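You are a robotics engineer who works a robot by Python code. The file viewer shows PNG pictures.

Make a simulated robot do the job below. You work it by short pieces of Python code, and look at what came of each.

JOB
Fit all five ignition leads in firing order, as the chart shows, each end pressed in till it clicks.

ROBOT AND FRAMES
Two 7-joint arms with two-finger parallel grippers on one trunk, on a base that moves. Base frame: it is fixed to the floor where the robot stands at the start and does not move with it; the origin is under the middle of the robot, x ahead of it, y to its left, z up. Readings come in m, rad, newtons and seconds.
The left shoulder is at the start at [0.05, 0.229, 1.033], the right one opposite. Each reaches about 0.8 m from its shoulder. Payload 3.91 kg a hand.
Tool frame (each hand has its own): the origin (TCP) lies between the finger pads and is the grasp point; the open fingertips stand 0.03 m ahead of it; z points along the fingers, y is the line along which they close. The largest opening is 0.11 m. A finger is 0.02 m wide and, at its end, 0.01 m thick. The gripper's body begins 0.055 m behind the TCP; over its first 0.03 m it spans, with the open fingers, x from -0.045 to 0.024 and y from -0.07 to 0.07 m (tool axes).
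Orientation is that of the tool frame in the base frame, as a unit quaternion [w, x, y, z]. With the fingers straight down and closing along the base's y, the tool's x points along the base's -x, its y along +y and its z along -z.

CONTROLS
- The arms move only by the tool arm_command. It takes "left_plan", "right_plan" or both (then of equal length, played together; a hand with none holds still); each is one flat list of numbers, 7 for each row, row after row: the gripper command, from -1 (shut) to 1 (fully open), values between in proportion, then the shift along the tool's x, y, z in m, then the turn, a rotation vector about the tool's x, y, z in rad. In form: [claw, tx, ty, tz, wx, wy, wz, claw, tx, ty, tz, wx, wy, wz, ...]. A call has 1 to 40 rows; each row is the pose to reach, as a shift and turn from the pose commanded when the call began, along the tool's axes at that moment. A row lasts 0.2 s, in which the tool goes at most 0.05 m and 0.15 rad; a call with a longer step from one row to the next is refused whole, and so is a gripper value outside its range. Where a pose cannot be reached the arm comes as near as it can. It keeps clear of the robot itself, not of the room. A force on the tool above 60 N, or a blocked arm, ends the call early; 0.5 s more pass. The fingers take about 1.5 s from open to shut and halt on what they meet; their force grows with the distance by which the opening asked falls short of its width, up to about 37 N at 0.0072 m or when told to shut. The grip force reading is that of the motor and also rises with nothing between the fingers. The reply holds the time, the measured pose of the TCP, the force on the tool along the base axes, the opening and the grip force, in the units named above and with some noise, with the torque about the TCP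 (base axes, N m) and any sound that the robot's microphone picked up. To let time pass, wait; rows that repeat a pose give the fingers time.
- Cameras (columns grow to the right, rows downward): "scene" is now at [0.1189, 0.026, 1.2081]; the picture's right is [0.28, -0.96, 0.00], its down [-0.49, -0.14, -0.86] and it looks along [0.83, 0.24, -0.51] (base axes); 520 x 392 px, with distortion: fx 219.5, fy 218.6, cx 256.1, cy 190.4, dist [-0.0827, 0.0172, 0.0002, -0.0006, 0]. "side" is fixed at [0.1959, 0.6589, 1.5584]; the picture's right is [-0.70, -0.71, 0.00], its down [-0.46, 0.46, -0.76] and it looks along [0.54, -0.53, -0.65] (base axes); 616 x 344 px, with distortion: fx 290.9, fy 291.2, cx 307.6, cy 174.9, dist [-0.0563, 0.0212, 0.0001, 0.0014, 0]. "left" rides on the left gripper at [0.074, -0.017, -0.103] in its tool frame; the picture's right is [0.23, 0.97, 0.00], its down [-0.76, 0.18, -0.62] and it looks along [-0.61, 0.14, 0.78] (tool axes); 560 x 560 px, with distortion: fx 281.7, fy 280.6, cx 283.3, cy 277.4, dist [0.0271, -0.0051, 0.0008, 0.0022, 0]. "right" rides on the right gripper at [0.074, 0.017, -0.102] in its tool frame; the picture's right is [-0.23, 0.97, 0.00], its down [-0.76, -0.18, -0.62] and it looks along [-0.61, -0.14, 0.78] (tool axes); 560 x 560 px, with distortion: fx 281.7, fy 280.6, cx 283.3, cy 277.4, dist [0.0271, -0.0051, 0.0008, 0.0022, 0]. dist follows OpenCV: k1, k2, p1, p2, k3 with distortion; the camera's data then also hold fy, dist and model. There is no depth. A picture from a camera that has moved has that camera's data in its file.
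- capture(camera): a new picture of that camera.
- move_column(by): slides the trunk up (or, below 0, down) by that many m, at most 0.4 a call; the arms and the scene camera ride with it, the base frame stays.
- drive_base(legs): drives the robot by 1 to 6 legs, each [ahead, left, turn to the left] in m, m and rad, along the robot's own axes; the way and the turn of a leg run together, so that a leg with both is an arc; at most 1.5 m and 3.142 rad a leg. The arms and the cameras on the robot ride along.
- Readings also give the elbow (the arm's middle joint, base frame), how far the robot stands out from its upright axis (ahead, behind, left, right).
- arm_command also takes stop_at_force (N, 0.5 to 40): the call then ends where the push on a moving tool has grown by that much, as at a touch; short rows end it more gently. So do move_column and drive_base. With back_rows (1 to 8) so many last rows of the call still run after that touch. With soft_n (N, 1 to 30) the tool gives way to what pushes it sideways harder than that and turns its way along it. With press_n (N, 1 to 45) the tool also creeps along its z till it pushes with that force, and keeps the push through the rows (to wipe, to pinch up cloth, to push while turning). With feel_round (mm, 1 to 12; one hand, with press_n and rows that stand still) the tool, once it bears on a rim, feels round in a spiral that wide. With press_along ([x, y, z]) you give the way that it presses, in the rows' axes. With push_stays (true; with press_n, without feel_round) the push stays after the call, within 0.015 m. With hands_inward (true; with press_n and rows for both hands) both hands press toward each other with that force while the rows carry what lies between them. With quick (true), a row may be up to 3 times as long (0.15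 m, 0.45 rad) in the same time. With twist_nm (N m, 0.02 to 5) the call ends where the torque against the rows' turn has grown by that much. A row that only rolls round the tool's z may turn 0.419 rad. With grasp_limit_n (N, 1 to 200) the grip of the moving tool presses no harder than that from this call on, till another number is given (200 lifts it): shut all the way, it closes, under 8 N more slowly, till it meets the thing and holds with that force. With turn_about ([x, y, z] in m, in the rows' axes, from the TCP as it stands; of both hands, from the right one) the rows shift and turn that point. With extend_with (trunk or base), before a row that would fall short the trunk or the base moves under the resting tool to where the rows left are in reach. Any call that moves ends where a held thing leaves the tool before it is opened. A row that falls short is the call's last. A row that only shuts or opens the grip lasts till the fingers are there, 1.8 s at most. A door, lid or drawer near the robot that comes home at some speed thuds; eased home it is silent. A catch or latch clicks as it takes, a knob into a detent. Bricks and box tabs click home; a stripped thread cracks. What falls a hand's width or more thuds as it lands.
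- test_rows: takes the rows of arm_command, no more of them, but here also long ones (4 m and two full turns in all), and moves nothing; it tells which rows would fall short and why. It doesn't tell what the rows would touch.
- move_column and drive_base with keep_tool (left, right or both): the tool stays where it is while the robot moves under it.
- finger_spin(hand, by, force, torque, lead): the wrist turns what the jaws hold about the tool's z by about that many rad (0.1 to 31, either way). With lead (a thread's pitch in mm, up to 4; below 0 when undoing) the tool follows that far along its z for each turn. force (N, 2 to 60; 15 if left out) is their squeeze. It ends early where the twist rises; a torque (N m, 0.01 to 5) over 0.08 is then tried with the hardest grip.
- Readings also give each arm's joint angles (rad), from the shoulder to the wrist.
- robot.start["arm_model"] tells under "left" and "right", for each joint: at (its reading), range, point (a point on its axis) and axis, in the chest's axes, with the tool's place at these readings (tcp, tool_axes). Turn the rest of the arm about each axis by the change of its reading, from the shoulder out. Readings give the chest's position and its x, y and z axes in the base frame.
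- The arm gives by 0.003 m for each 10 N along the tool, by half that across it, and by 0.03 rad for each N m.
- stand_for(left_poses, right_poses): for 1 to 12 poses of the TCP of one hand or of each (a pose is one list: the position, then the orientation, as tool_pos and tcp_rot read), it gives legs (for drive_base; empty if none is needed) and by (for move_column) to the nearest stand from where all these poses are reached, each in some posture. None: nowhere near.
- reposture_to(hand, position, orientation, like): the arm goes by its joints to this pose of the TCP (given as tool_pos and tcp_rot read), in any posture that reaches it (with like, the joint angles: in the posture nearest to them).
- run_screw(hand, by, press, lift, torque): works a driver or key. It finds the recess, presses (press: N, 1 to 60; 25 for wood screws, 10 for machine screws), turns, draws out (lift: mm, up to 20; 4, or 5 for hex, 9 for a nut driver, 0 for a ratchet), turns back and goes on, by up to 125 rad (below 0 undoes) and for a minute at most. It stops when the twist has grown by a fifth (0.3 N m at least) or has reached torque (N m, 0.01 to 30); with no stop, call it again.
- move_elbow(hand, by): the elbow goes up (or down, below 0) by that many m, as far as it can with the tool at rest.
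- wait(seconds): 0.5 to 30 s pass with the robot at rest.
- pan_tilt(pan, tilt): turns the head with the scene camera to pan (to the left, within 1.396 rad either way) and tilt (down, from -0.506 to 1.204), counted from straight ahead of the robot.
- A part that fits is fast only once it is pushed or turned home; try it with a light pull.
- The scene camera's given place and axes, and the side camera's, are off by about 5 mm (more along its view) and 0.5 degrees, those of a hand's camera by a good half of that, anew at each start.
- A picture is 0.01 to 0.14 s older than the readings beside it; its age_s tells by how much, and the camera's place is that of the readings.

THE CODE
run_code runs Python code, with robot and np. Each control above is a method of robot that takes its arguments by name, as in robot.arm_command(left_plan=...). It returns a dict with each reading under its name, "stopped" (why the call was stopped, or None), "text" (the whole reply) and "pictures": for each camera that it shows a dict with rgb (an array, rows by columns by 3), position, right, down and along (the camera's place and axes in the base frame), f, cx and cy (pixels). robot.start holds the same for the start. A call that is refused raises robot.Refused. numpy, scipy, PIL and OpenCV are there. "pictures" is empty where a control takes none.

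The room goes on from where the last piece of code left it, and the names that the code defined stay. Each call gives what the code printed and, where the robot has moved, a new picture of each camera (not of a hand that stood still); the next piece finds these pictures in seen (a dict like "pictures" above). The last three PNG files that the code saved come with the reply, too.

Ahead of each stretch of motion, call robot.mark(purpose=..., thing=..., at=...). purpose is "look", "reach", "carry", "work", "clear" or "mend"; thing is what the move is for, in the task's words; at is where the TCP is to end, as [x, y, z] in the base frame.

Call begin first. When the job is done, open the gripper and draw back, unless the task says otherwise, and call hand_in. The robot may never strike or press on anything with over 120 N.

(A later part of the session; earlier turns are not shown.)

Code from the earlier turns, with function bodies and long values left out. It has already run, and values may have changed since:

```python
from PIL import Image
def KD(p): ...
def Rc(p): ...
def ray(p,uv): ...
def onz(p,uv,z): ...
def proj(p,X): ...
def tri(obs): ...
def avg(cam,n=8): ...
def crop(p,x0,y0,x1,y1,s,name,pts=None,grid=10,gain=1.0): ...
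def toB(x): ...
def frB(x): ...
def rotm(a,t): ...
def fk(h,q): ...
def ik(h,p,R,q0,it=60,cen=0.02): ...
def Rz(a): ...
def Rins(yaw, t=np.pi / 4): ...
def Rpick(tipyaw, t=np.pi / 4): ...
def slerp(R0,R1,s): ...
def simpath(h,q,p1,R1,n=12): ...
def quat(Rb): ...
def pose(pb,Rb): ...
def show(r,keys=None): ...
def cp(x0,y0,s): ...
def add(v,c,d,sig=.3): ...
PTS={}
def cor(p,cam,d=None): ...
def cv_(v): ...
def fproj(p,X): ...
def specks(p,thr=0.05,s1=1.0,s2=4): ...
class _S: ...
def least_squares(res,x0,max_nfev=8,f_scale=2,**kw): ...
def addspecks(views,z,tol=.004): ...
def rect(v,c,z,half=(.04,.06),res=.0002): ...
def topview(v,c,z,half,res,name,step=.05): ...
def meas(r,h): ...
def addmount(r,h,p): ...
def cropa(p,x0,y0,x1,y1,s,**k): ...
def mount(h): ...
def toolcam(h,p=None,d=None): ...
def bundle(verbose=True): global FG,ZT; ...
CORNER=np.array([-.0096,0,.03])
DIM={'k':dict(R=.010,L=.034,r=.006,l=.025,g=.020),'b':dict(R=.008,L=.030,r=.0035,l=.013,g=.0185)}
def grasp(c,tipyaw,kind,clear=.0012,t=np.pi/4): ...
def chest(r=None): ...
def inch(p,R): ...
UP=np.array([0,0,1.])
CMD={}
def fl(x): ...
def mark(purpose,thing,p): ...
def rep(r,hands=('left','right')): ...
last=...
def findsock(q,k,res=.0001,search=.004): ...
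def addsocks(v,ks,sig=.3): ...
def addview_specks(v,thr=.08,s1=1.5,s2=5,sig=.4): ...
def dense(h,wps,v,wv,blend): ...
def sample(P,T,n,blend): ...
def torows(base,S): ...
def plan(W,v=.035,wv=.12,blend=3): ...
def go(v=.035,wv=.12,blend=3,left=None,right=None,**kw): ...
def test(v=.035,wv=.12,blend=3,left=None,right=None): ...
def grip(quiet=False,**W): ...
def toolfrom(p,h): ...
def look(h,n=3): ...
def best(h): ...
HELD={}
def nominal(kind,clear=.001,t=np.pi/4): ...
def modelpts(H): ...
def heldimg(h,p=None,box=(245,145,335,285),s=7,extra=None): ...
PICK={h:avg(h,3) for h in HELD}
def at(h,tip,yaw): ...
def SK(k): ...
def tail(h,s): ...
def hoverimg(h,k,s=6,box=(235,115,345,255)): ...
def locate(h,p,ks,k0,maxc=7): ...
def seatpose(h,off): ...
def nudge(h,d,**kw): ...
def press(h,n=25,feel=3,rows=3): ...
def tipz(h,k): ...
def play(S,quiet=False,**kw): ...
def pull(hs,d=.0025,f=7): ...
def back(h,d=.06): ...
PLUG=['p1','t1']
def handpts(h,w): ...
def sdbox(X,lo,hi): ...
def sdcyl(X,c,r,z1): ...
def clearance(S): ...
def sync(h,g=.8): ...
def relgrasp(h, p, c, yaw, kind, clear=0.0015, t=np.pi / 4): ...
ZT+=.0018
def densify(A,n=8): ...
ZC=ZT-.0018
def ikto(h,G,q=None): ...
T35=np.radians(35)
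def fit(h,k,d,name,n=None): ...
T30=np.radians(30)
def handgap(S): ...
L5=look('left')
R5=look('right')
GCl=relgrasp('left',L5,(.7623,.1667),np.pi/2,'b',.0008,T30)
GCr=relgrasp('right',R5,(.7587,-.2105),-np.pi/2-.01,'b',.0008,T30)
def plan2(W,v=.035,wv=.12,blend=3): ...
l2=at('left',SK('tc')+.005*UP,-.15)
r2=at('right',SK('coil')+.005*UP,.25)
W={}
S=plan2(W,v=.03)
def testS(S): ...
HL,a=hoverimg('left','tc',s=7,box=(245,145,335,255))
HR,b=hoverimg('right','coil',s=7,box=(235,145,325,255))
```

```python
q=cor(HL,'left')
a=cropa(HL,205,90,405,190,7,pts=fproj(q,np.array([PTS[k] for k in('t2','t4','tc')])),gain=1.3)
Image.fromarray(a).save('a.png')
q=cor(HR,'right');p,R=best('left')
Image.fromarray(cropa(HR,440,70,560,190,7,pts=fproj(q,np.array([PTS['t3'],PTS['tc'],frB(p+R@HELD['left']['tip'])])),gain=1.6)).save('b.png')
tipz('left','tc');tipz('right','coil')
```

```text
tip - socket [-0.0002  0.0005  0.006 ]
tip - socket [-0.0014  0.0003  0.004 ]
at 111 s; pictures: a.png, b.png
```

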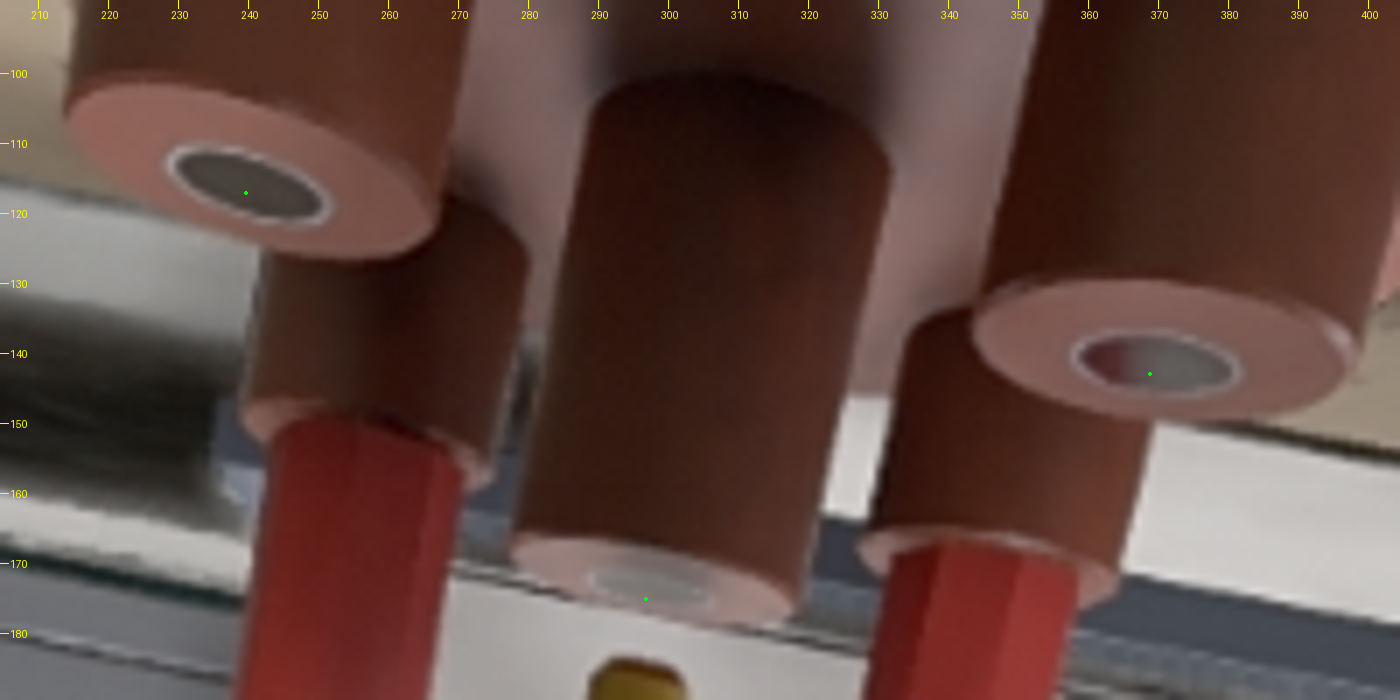

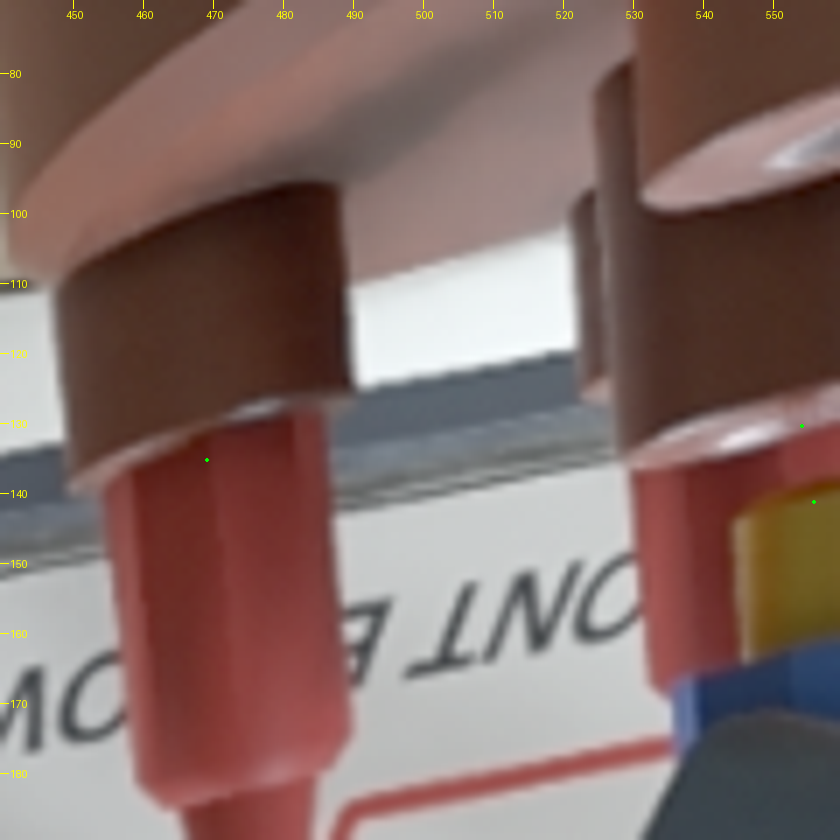

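```python
def seat(h,k,d,name,n=None):
    kind=HELD[h]['kind']
    mark('work',name+' pressed home',CMD[h][0]+np.array(d)-(DIM[kind]['l']+.003)*UP)
    nudge(h,d,quiet=True)
    press(h,n or (25 if kind=='k' else 22));tipz(h,k)
    ok='heard' in last['text'] and ('snap' in last['text'] or 'click' in last['text'])
    if ok:PLUG.append(k)
    return ok
ok=seat('left','tc',[0,-.0004,-.004],'blue lead pin in the centre tower')
HL,a=hoverimg('left','tc',s=7,box=(245,145,335,255));HR,b=hoverimg('right','coil',s=7,box=(235,145,325,255))
Image.fromarray(np.hstack([a,b])).save('a.png');tipz('right','coil')
```

```text
t 114.9 stopped: stopped in row 3 (left hand): it sank and bears again, or is held from two sides; the commanded pose is now the measured one chest [ 0.3712 -0.2659  1.2021]
  >> left joints allow a turn about the tool's z of: [5.236, -2.094]
  >> the left tool went since the first touch: [-0.0016, -0.0001, -0.0097]
  >> heard: snap
  >> stopped in row 3 (left hand): it sank and bears again, or is held from two sides; the commanded pose is now the measured one
left p [ 0.9319 -0.4091  0.9484] err (array([-0.003 ,  0.0012, -0.0142]), array([-0.011 , -0.0587, -0.0032])) 
   F [-2.5  1.8  3.4] T [0.06 0.11 0.03] w 0.0145 gf 36.9 q [ 1.05 -0.12 -1.49  1.25 -0.04 -1.24  1.44] elb [ 0.69 -0.1   1.06]
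tip - socket [-0.001   0.0004 -0.012 ]
left cam-derived err [-0.0001  0.0001 -0.0002] [-0.0002  0.0024  0.0013]
right cam-derived err [-0.0001 -0.0006 -0.    ] [ 0.0022 -0.0055 -0.004 ]
tip - socket [-0.0003  0.0006  0.0046]
at 115 s; pictures: scene, left, side, a.png
```

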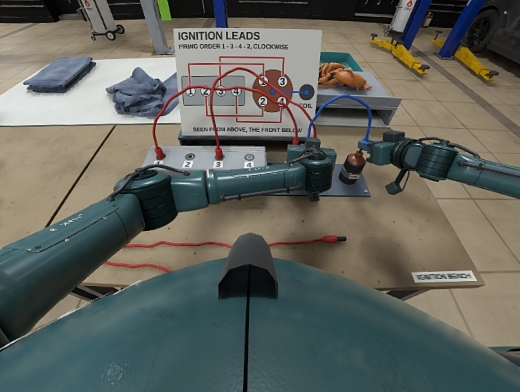

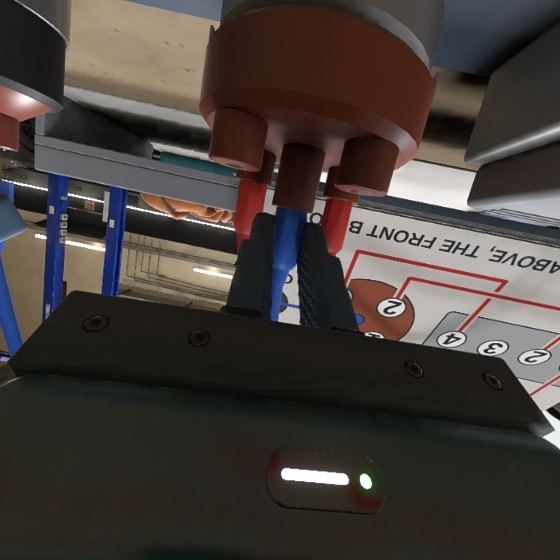

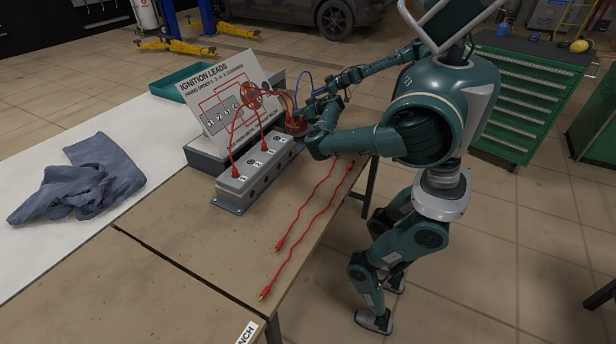

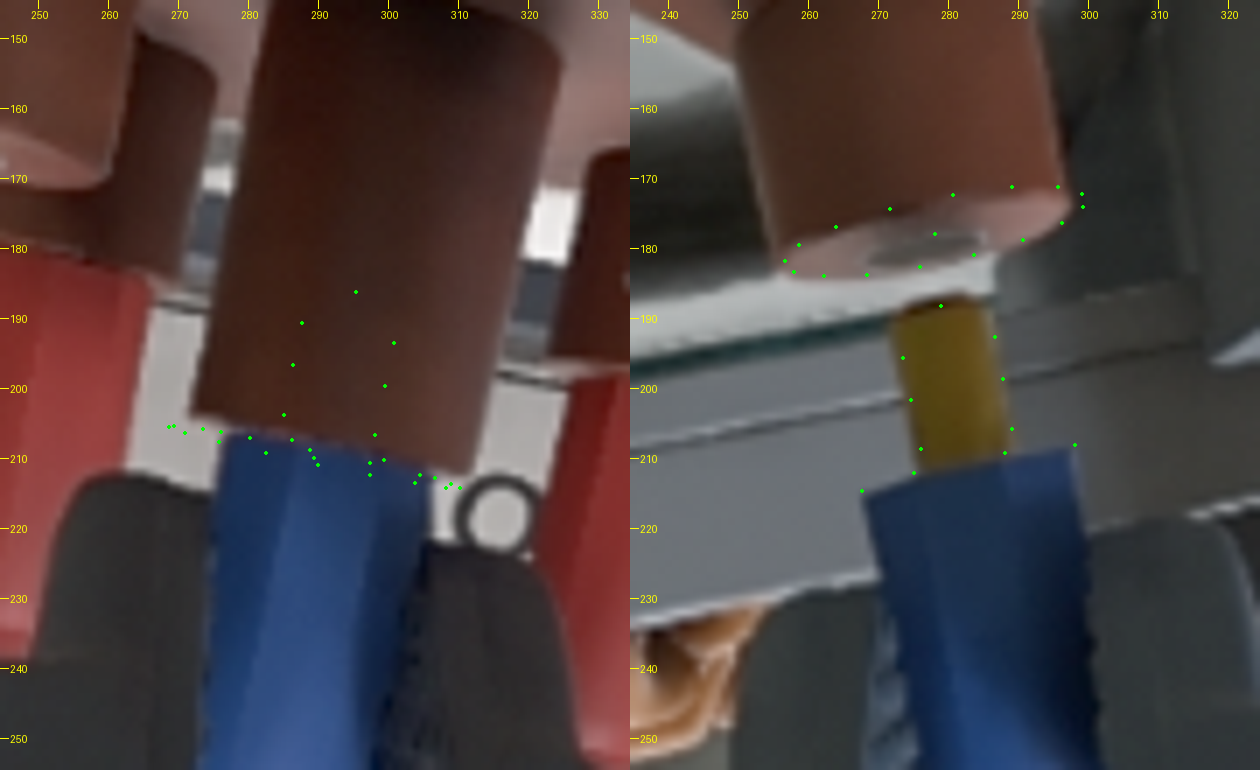

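```python
ok=seat('right','coil',[.0009,-.0005,-.002],'blue lead pin in the coil')
if ok:
    mark('work','light pull on both ends of the blue lead',CMD['right'][0]+.004*UP)
    pull(['left','right'],d=.005,f=11);tipz('left','tc');tipz('right','coil')
HL,a=hoverimg('left','tc',s=7,box=(245,145,335,255));HR,b=hoverimg('right','coil',s=7,box=(235,145,325,255))
Image.fromarray(np.hstack([a,b])).save('a.png')
S2=avg('scene',4)
Image.fromarray(np.hstack([topview('L1',(.74,-.48),ZC+.010,(.04,.05),.00014,None,.01),topview(cor(S2,'scene'),(.74,-.48),ZC+.010,(.04,.05),.00014,None,.01)])).save('b.png')
```

```text
t 119.3 stopped: stopped in row 3 (right hand): it sank and bears again, or is held from two sides; the commanded pose is now the measured one chest [ 0.3707 -0.2659  1.2021]
  >> right joints allow a turn about the tool's z of: [3.84, -5.236]
  >> the right tool went since the first touch: [-0.0024, -0.001, -0.0127]
  >> heard: snap
  >> stopped in row 3 (right hand): it sank and bears again, or is held from two sides; the commanded pose is now the measured one
right p [ 0.9312 -0.5794  0.951 ] err (array([-0.0041,  0.001 , -0.0155]), array([ 0.017 , -0.0492,  0.0129])) 
   F [-3.3 -0.6  4.1] T [-0.03  0.1   0.02] w 0.0143 gf 36.9 q [ 1.14  1.21 -1.59  1.82  0.1  -0.37  1.37] elb [ 0.54 -0.78  1.15]
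tip - socket [-0.0009  0.001  -0.0116]
t 120.1 stopped: None chest [ 0.3723 -0.2654  1.2025]
  >> left joints allow a turn about the tool's z of: [5.236, -2.094]
  >> right joints allow a turn about the tool's z of: [4.014, -5.236]
left p [ 0.9321 -0.409   0.9487] err (array([ 0.0004,  0.    , -0.0045]), array([0.0004, 0.0078, 0.002 ])) 
   F [-3.3  1.1 -3.6] T [ 0.02  0.21 -0.04] w 0.0145 gf 36.8 q [ 1.06 -0.12 -1.49  1.26 -0.04 -1.24  1.43] elb [ 0.69 -0.09  1.05]
right p [ 0.9315 -0.5796  0.9513] err (array([-0.0001,  0.0003, -0.0044]), array([0.0046, 0.0091, 0.0028])) 
   F [-2.5  2.3 -5.2] T [0.04 0.23 0.05] w 0.0143 gf 37.0 q [ 1.16  1.22 -1.6   1.82  0.13 -0.37  1.35] elb [ 0.54 -0.78  1.15]
tip - socket [-0.0015  0.0003 -0.0115]
tip - socket [-0.0009  0.0006 -0.0124]
left cam-derived err [-0.0007 -0.0003 -0.0042] [-0.0011  0.0089  0.0011]
right cam-derived err [ 0.0009 -0.0014 -0.0066] [0.0027 0.0106 0.0004]
at 120 s; pictures: scene, right, side, a.png, b.png
```

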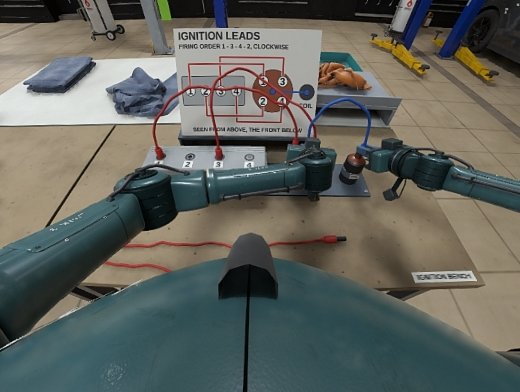

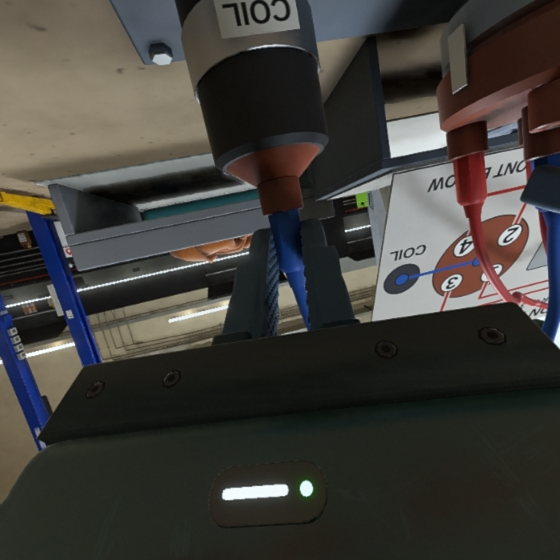

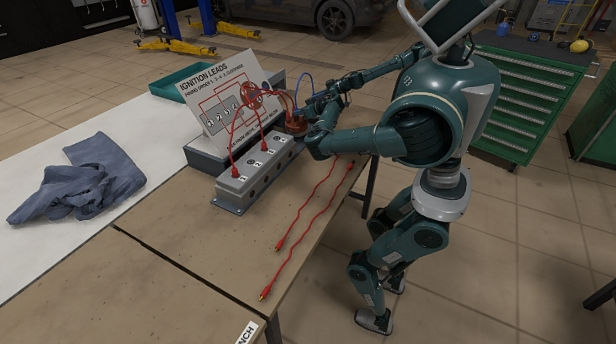

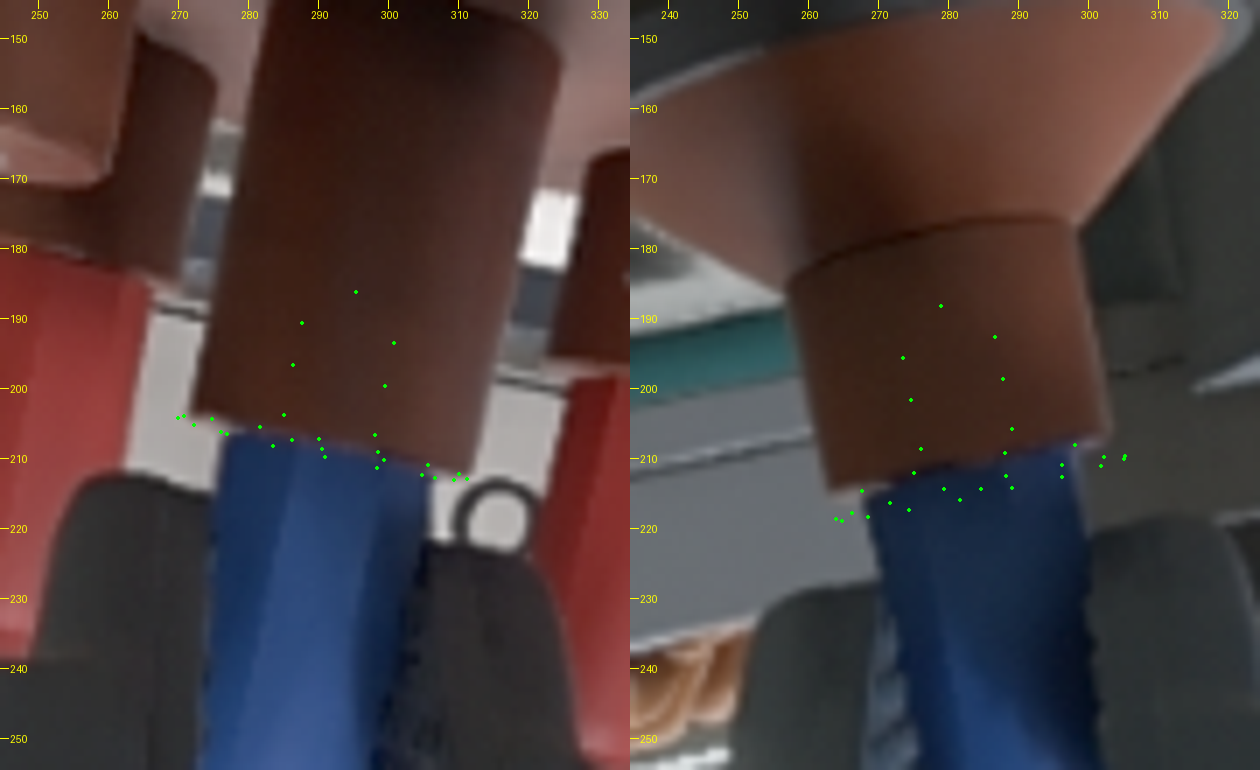

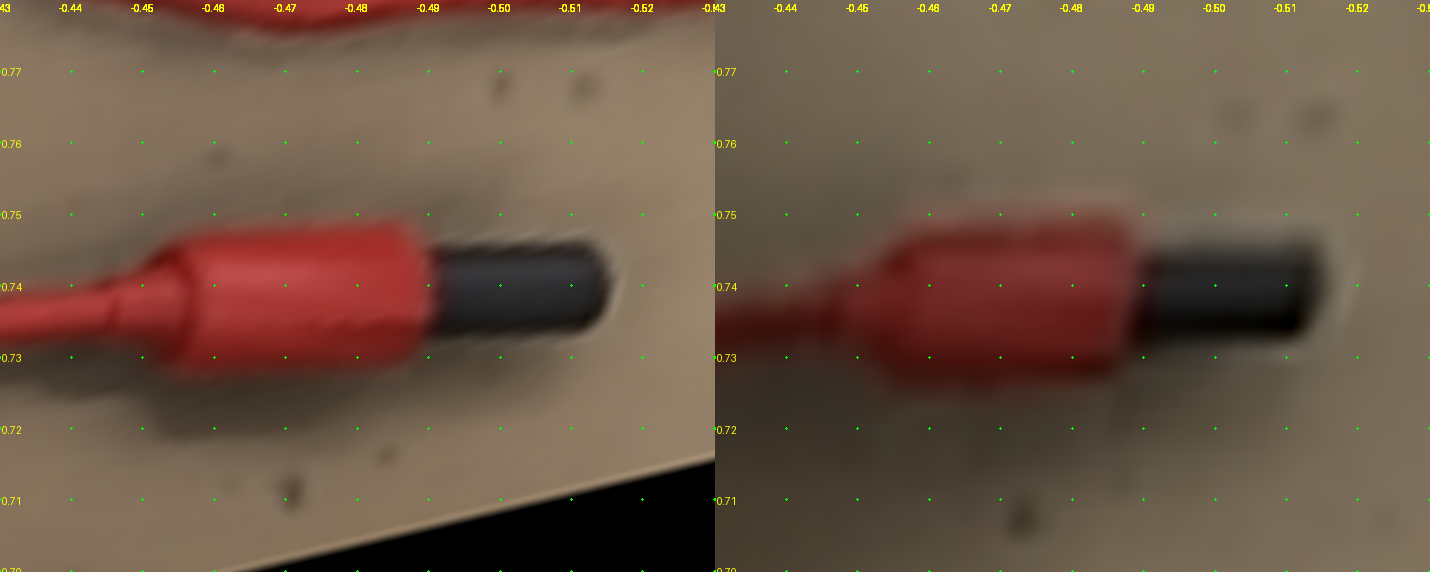

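```python
T40=np.radians(40);T45=np.pi/4
mark('clear','blue coil lead',back('right')[0])
grip(left=.024,right=.028,quiet=True)
GK=grasp((.738,-.4705),-np.pi/2+.04,'k',.0008,T40)
W=dict(left=[back('left',.07),(np.array([.80,-.25,1.02]),slerp(CMD['left'][1],Rpick(np.pi/2,T40),.25),.028),(np.array([.72,.16,.99]),Rpick(np.pi/2+.1,T40))],
  right=[back('right',.07),(np.array([.79,-.52,.97]),slerp(CMD['right'][1],GK[1],.5),.034),(GK[0]+.07*UP,GK[1]),(GK[0]+.03*UP,GK[1])])
S=plan(W);clearance(S);handgap(S);testS(S)
```

```text
left 24 {'tc': (0.0112, 0, (0.01, -0.012, 0.03)), 'boott1': (0.0174, 0, (-0.01, 0.022, 0.03)), 'boottc': (0.0028, 0, (-0.01, -0.012, 0.03))}
right 24 {'coil': (0.0158, 0, (0.01, -0.014, 0.03)), 'bootcoil': (0.0044, 0, (-0.01, -0.014, 0.03))}
gap [0.067 0.074 0.084 0.097 0.111 0.127 0.145 0.162 0.178 0.194 0.21  0.226 0.241 0.257 0.262 0.264 0.262 0.26  0.258 0.257 0.262 0.271 0.28  0.284]
every row is in reach
at 121 s; pictures: scene, right, left, side
```

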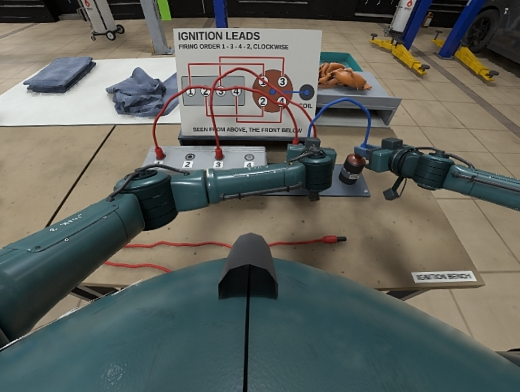

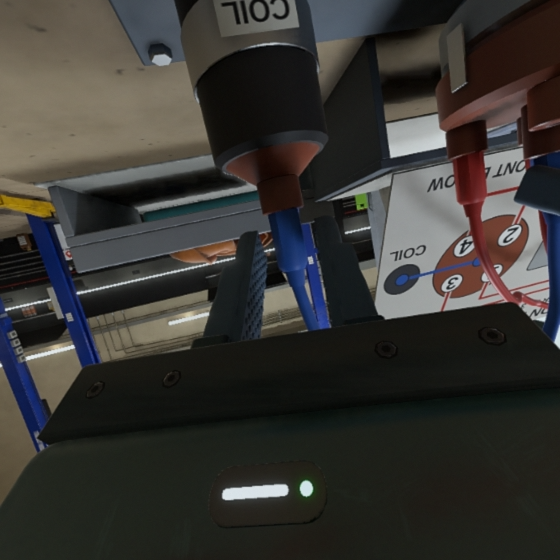

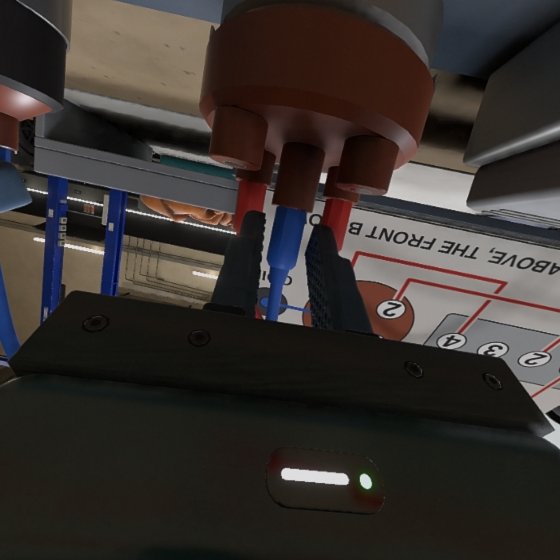

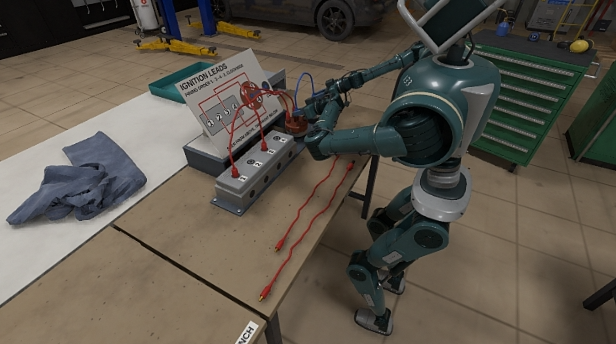

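```python
mark('reach','plug boot of lead 4',GK[0])
play(S);sync('left');sync('right')
R5=look('right');topview(cor(R5,'right'),(.74,-.48),ZT+.010,(.04,.06),.00014,'a.png',.01)
S2=avg('scene',4);D2=avg('side',4)
Image.fromarray(np.hstack([cropa(S2,140,50,390,200,4),cropa(D2,200,50,340,200,4)])).save('b.png')
```

```text
t 126.4 stopped: None chest [ 0.3721 -0.2655  1.2026]
  >> left joints allow a turn about the tool's z of: [2.443, -3.665]
  >> right joints allow a turn about the tool's z of: [3.142, -2.967]
left p [0.7217 0.1593 0.987 ] err (array([ 0.0017, -0.0007, -0.003 ]), array([-0.0022,  0.0035,  0.0024])) 
   F [0.1 0.1 0.6] T [-0.04 -0.01 -0.03] w 0.0285 gf 0.1 q [ 1.35  1.27 -1.57  2.13  1.   -2.   -0.66] elb [0.53 0.25 1.18]
right p [ 0.7373 -0.456   0.8588] err (array([-0.0001, -0.0005, -0.0009]), array([ 0.0046,  0.0029, -0.0031])) 
   F [0.4 0.8 1. ] T [-0.02  0.02  0.02] w 0.0346 gf 0.1 q [ 1.42  0.39 -2.06  1.83  1.23 -1.78 -0.05] elb [ 0.71 -0.6   1.15]
right cam-derived err [ 0.0011  0.0001 -0.0007] [ 0.0022  0.0001 -0.0028]
at 126 s; pictures: scene, right, left, side, a.png, b.png
```

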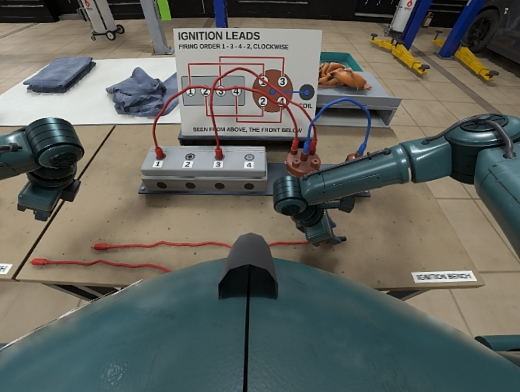

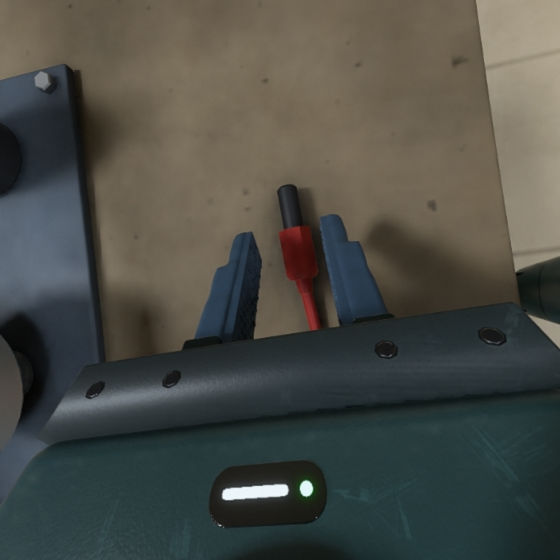

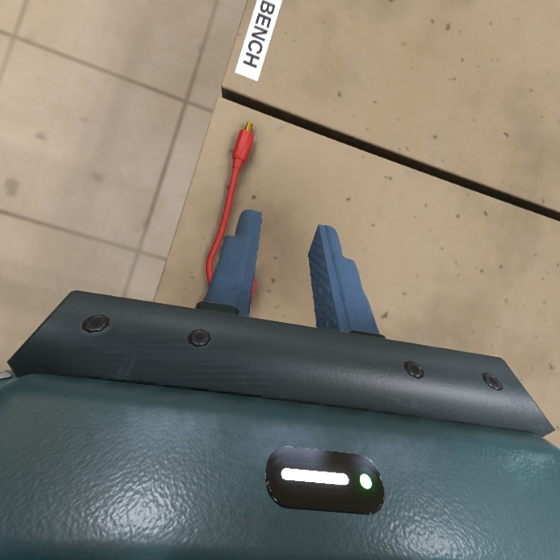

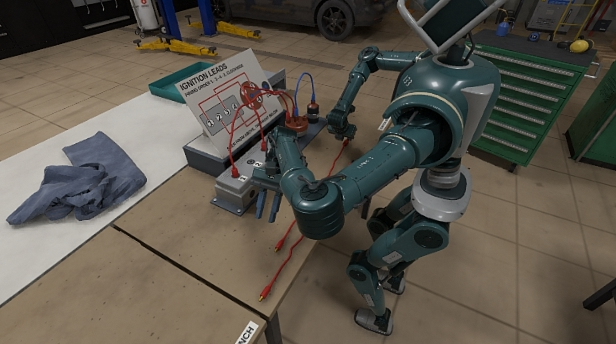

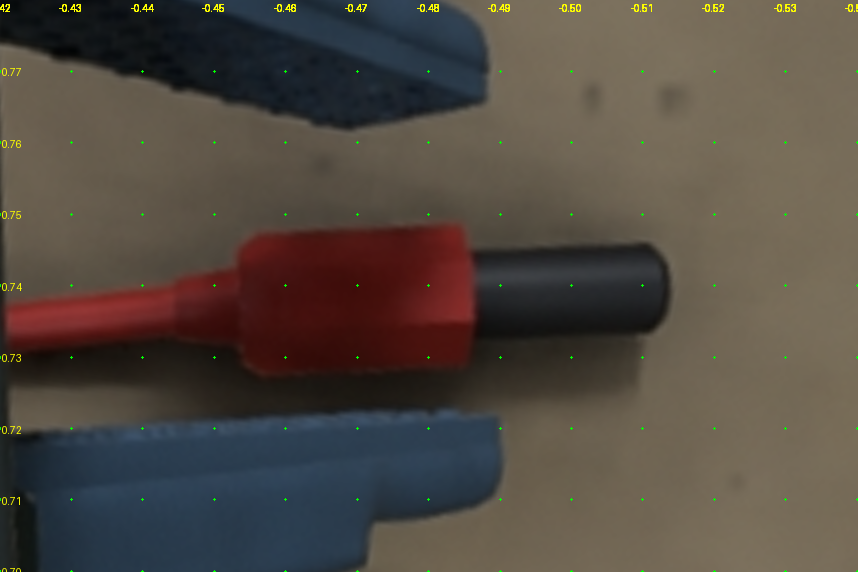

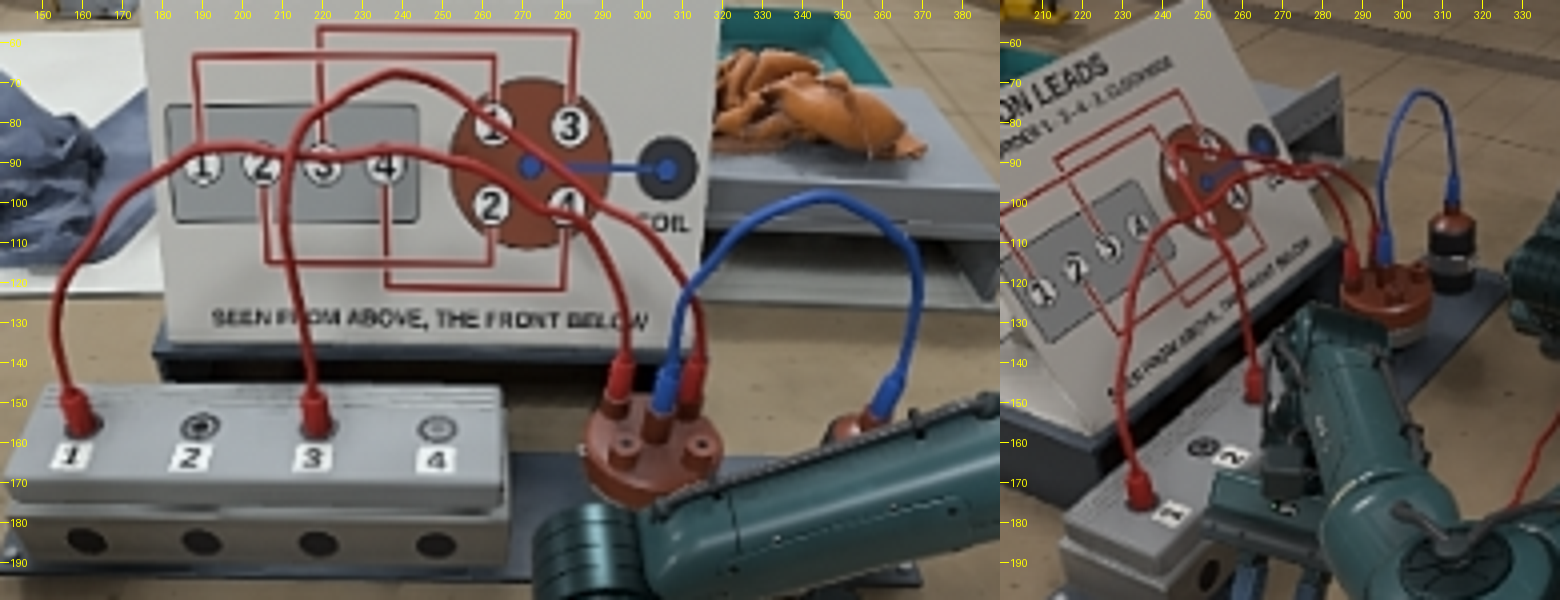

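```python
def take(h,p,c,yaw,kind,t,clear=.0008):
    G=relgrasp(h,p,c,yaw,kind,clear,t)
    go(v=.012,blend=2,stop_at_force=8,quiet=True,**{h:[G]})
    if last['stopped']: return None
    grip(**{h:0})
    p,R=best(h);cl=(p+R@CORNER)[2]-ZT;print('corner clearance',cl)
    HELD[h]=nominal(kind,max(cl,.0003),t);PICK[h]=avg(h,3)
    Image.fromarray(heldimg(h,PICK[h],box=(245,140,325,290),s=7)).save('a.png');return G
GK=take('right',R5,(.738,-.4685),-np.pi/2+.04,'k',T40)
if GK:
    r2=at('right',SK('p4')+.005*UP,.25)
    W=dict(right=[(GK[0]+[0,.008,.06],None),(np.array([.83,-.34,1.0]),slerp(GK[1],r2[1],.6)),(r2[0]+[-.015,-.005,.04],r2[1]),(r2[0]+.015*UP,r2[1]),r2])
    S=plan(W,v=.03);clearance(S);testS(S)
```

```text
t 129.0 stopped: None chest [ 0.3722 -0.2654  1.2026]
  >> right joints allow a turn about the tool's z of: [3.142, -2.967]
right p [ 0.7361 -0.4529  0.8314] err (array([-0.0002,  0.0007,  0.0017]), array([-0.0005,  0.0022, -0.0024])) 
   F [-0.2  0.2  0.3] T [0.02 0.04 0.  ] w 0.0181 gf 37.3 q [ 1.36  0.36 -2.09  1.76  1.18 -1.75 -0.05] elb [ 0.71 -0.59  1.13]
corner clearance 0.0011090440395224999
right 23 {'table': (0.0056, 0, (-0.01, 0.018, 0.03))}
every row is in reach
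at 129 s; pictures: scene, right, side, a.png
```

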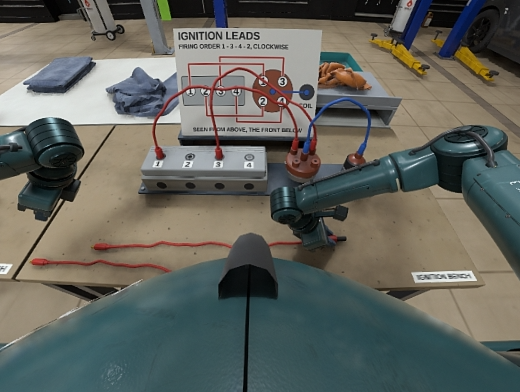

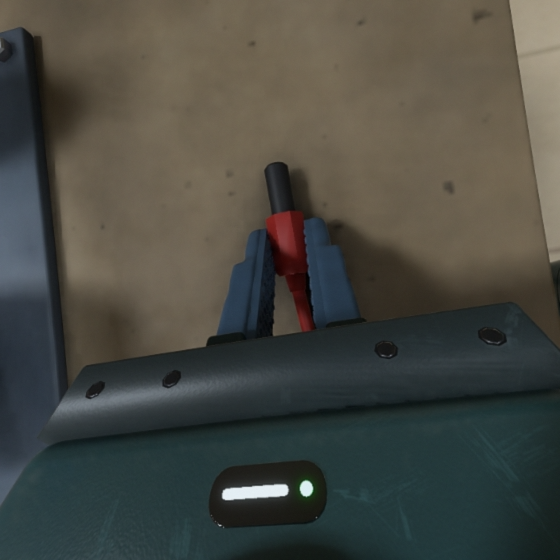

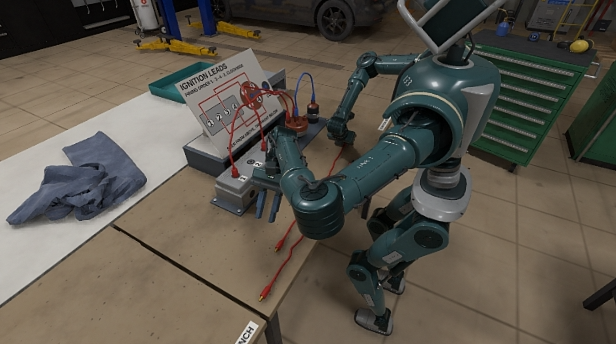

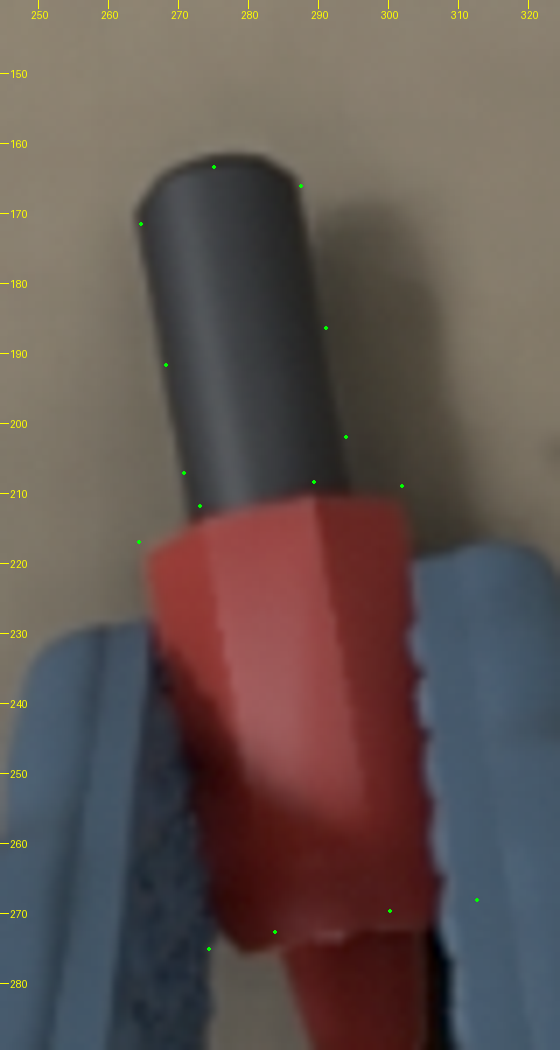

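```python
HELD['right']['tip']=HELD['right']['tip']-.001*HELD['right']['a']
mark('carry','lead 4 plug boot to plug 4',r2[0])
play(S)
HR,a=hoverimg('right','p4',s=7,box=(230,125,320,245))
oR=locate('right',HR,['p2','p4'],'p4',maxc=14);tipz('right','p4')
Image.fromarray(np.hstack([a,cropa(HR,230,125,320,245,7,gain=1.8)])).save('a.png')
```

```text
t 134.0 stopped: None chest [ 0.3716 -0.2659  1.2032]
  >> right joints allow a turn about the tool's z of: [2.618, -5.236]
right p [ 0.9402 -0.2566  0.963 ] err (array([0.0001, 0.0009, 0.0015]), array([-0.0002,  0.0003,  0.0018])) 
   F [-0.2  0.4  0.5] T [-0.04  0.01 -0.02] w 0.0181 gf 36.9 q [ 1.29  0.33 -1.6   1.64  0.46 -1.13  1.32] elb [ 0.71 -0.58  1.12]
right cam-derived err [0.003  0.0013 0.0007] [0.0019 0.0021 0.0019]
   p2 [0.0017 0.0045] 0.0
   p4 [0.0017 0.0001] 12.1
right tool-CMD [ 0.0166  0.0026 -0.0063] tip-socket [ 0.0165  0.003  -0.0003] axis [-0.003   0.0079 -1.    ]
tip - socket [0.0015 0.0012 0.0071]
at 134 s; pictures: scene, right, side, a.png
```

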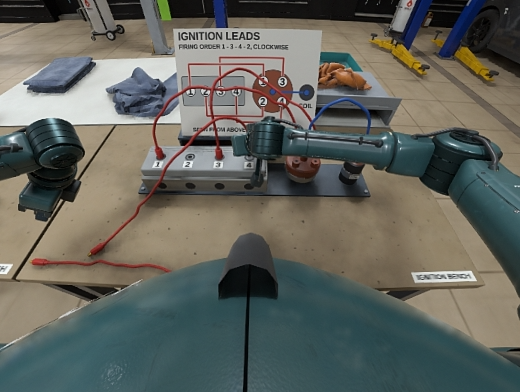

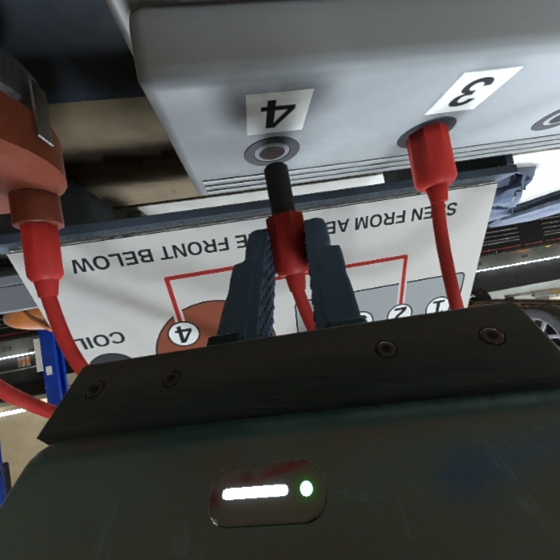

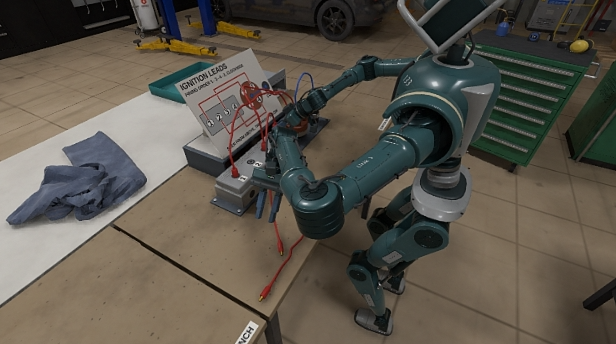

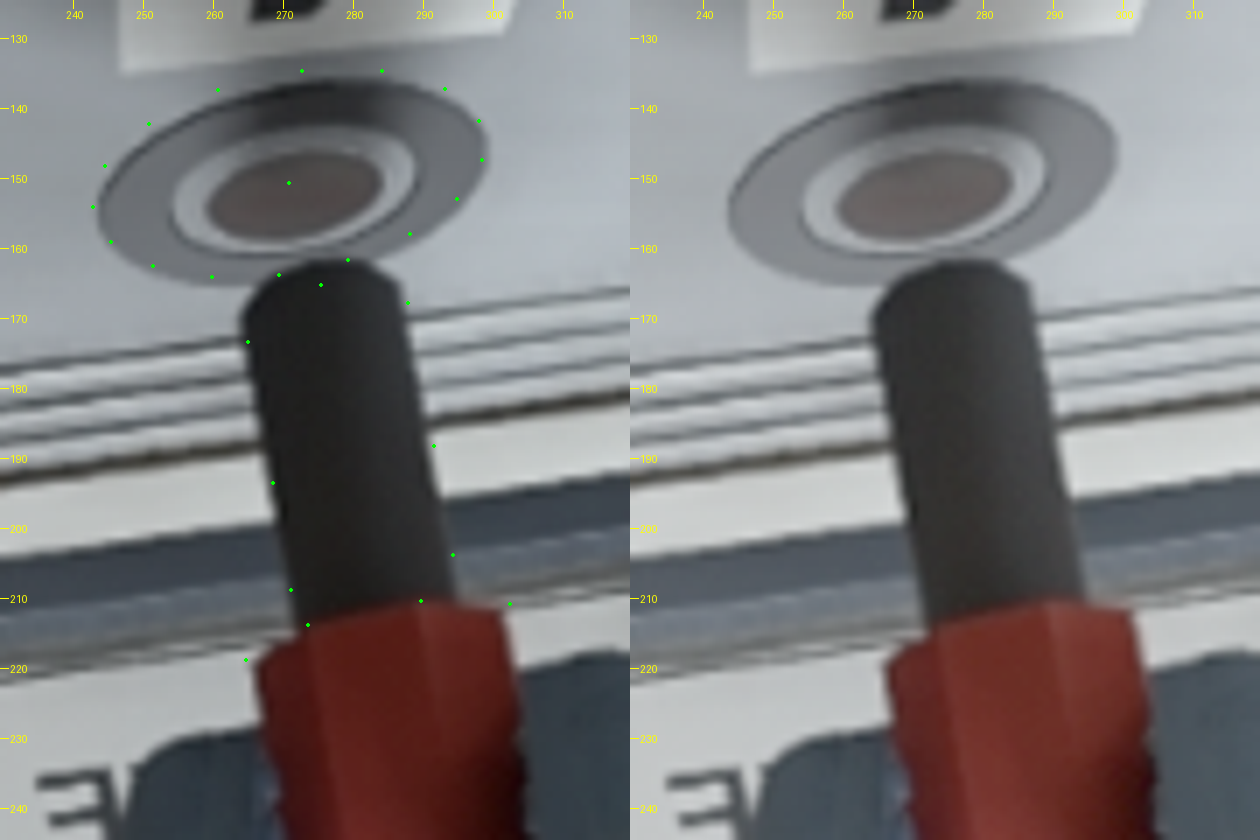

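```python
ok=seat('right','p4',[-.0003,-.0006,-.004],'lead 4 boot on plug 4')
if ok:
    mark('work','light pull on lead 4 at plug 4',CMD['right'][0]+.004*UP)
    pull(['right'],d=.005,f=11);tipz('right','p4')
HR,b=hoverimg('right','p4',s=7,box=(235,145,325,255));Image.fromarray(b).save('a.png')
S2=avg('scene',4);D2=avg('side',4);L5=look('left')
Image.fromarray(np.hstack([topview(cor(p,n),(.71,.13),ZC+.008,(.07,.05),.0002,None,.01) for p,n in((S2,'scene'),(D2,'side'),(L5,'left'))])).save('b.png')
```

```text
t 138.4 stopped: stopped in row 3 (right hand): it sank and bears again, or is held from two sides; the commanded pose is now the measured one chest [ 0.3692 -0.2665  1.2027]
  >> right joints allow a turn about the tool's z of: [2.618, -5.236]
  >> the right tool went since the first touch: [-0.0009, -0.0007, -0.026]
  >> heard: snap
  >> stopped in row 3 (right hand): it sank and bears again, or is held from two sides; the commanded pose is now the measured one
right p [ 0.9391 -0.2581  0.9269] err (array([-0.0007, -0.    , -0.0306]), array([ 0.0043, -0.025 , -0.0051])) 
   F [-3.4 -0.9  3.9] T [-0.07  0.14  0.01] w 0.0181 gf 37.1 q [ 1.22  0.32 -1.63  1.6   0.34 -1.09  1.38] elb [ 0.71 -0.58  1.1 ]
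tip - socket [ 0.0007 -0.0002 -0.0282]
t 139.2 stopped: None chest [ 0.3712 -0.2651  1.2007]
  >> right joints allow a turn about the tool's z of: [2.618, -5.236]
right p [ 0.9396 -0.2581  0.9271] err (array([ 0.0003, -0.0002, -0.0047]), array([-0.0029,  0.0077, -0.0014])) 
   F [-2.   0.2 -7. ] T [-0.03  0.24  0.  ] w 0.0181 gf 37.3 q [ 1.23  0.32 -1.63  1.61  0.35 -1.09  1.37] elb [ 0.7  -0.58  1.1 ]
tip - socket [ 0.0011 -0.0004 -0.0281]
right cam-derived err [ 0.0016  0.0002 -0.0048] [-0.0008  0.0087 -0.0005]
left cam-derived err [ 0.0001 -0.0007 -0.0005] [-0.0034  0.0008  0.0022]
at 139 s; pictures: scene, right, side, a.png, b.png
```

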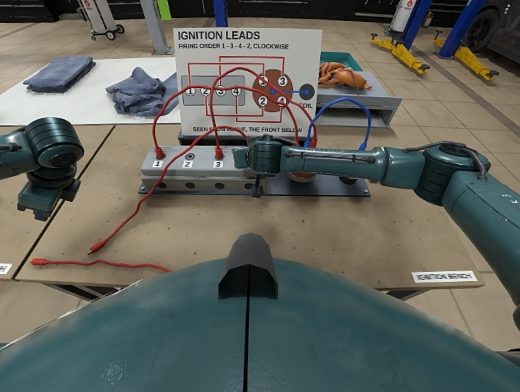

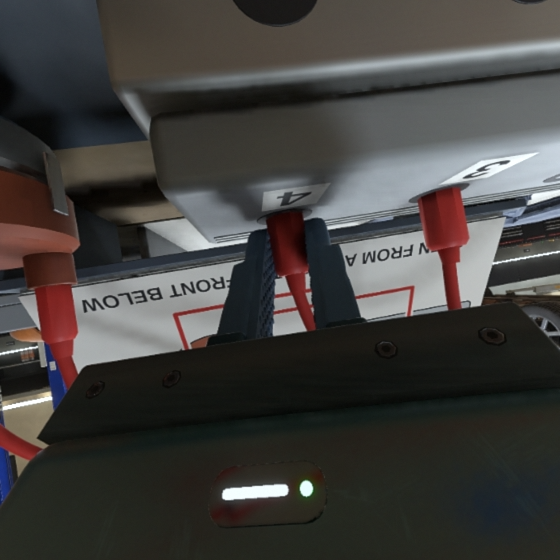

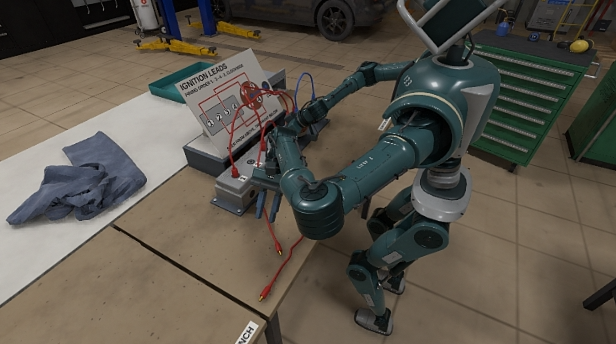

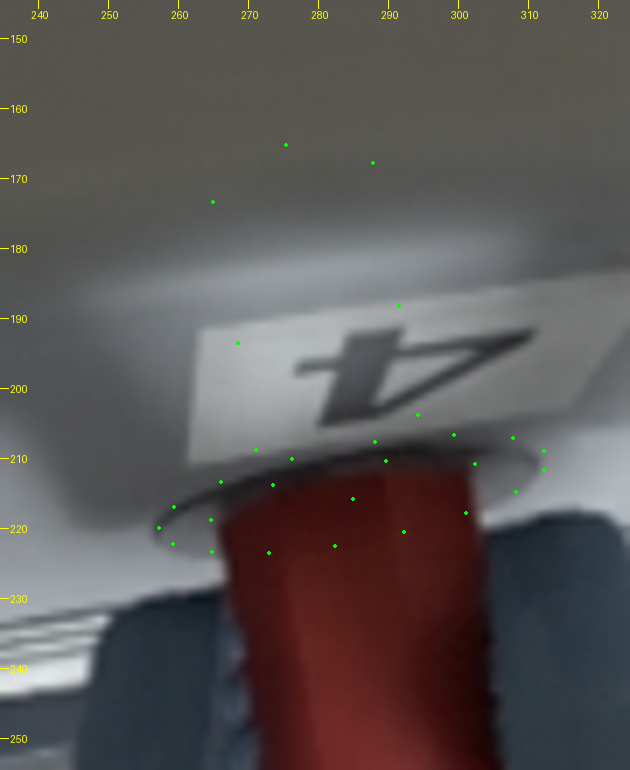

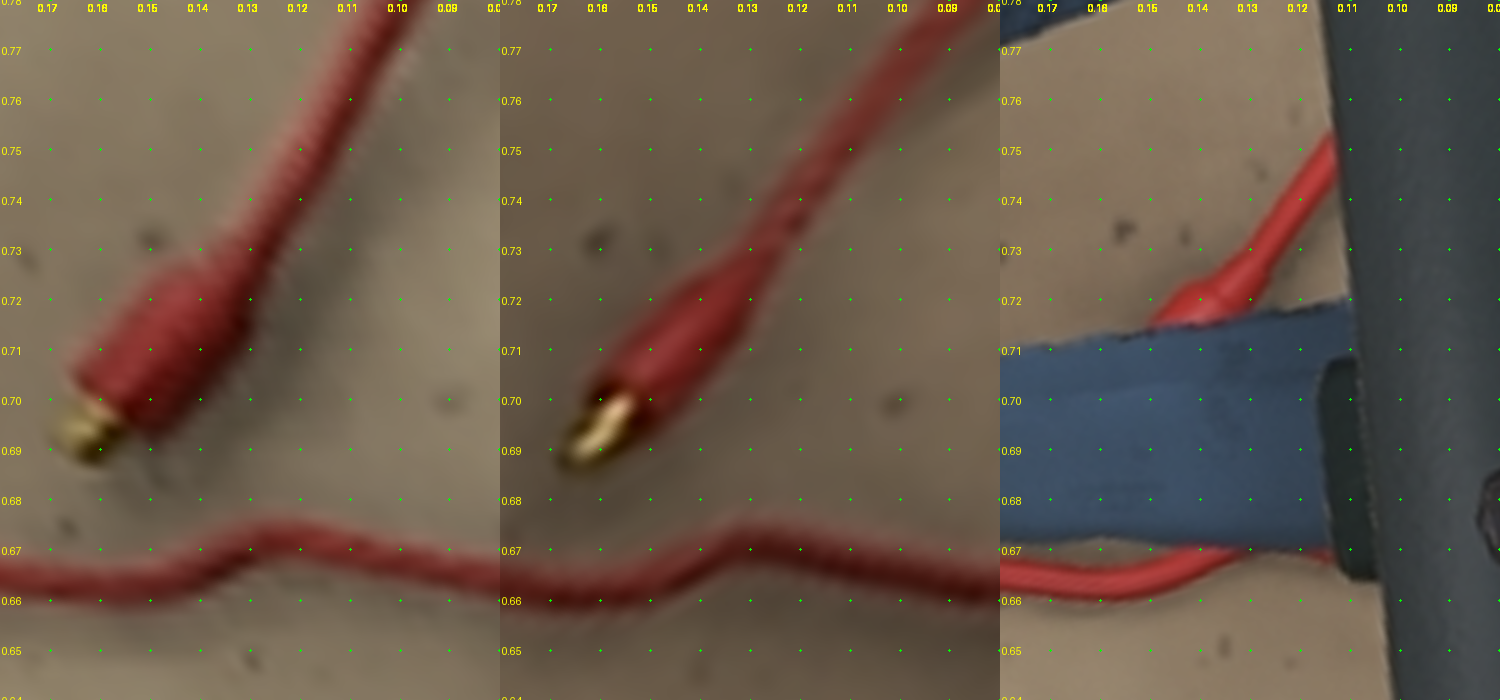

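```python
DIM['b']['g']=.0205
mark('clear','lead 4 at plug 4',back('right')[0])
grip(right=.031,quiet=True)
GB=grasp((.711,.146),np.radians(135),'b',.0008,T35)
W=dict(right=[back('right',.08),(np.array([.78,-.66,.99]),slerp(CMD['right'][1],Rpick(-np.pi/2,T35),.35))],left=[(GB[0]+.08*UP,GB[1],.028),(GB[0]+.03*UP,GB[1])])
S=plan(W);clearance(S);handgap(S);testS(S)
```

```text
right 17 {'block': (0.0145, 0, (0.01, 0.026, 0.03)), 'bootp4': (0.0045, 0, (-0.01, 0.016, 0.025))}
left 17 {}
gap [0.236 0.234 0.228 0.234 0.254 0.283 0.313 0.344 0.375 0.409 0.443 0.478 0.512 0.546 0.572 0.589 0.595]
every row is in reach
at 141 s; pictures: scene, right, side
```

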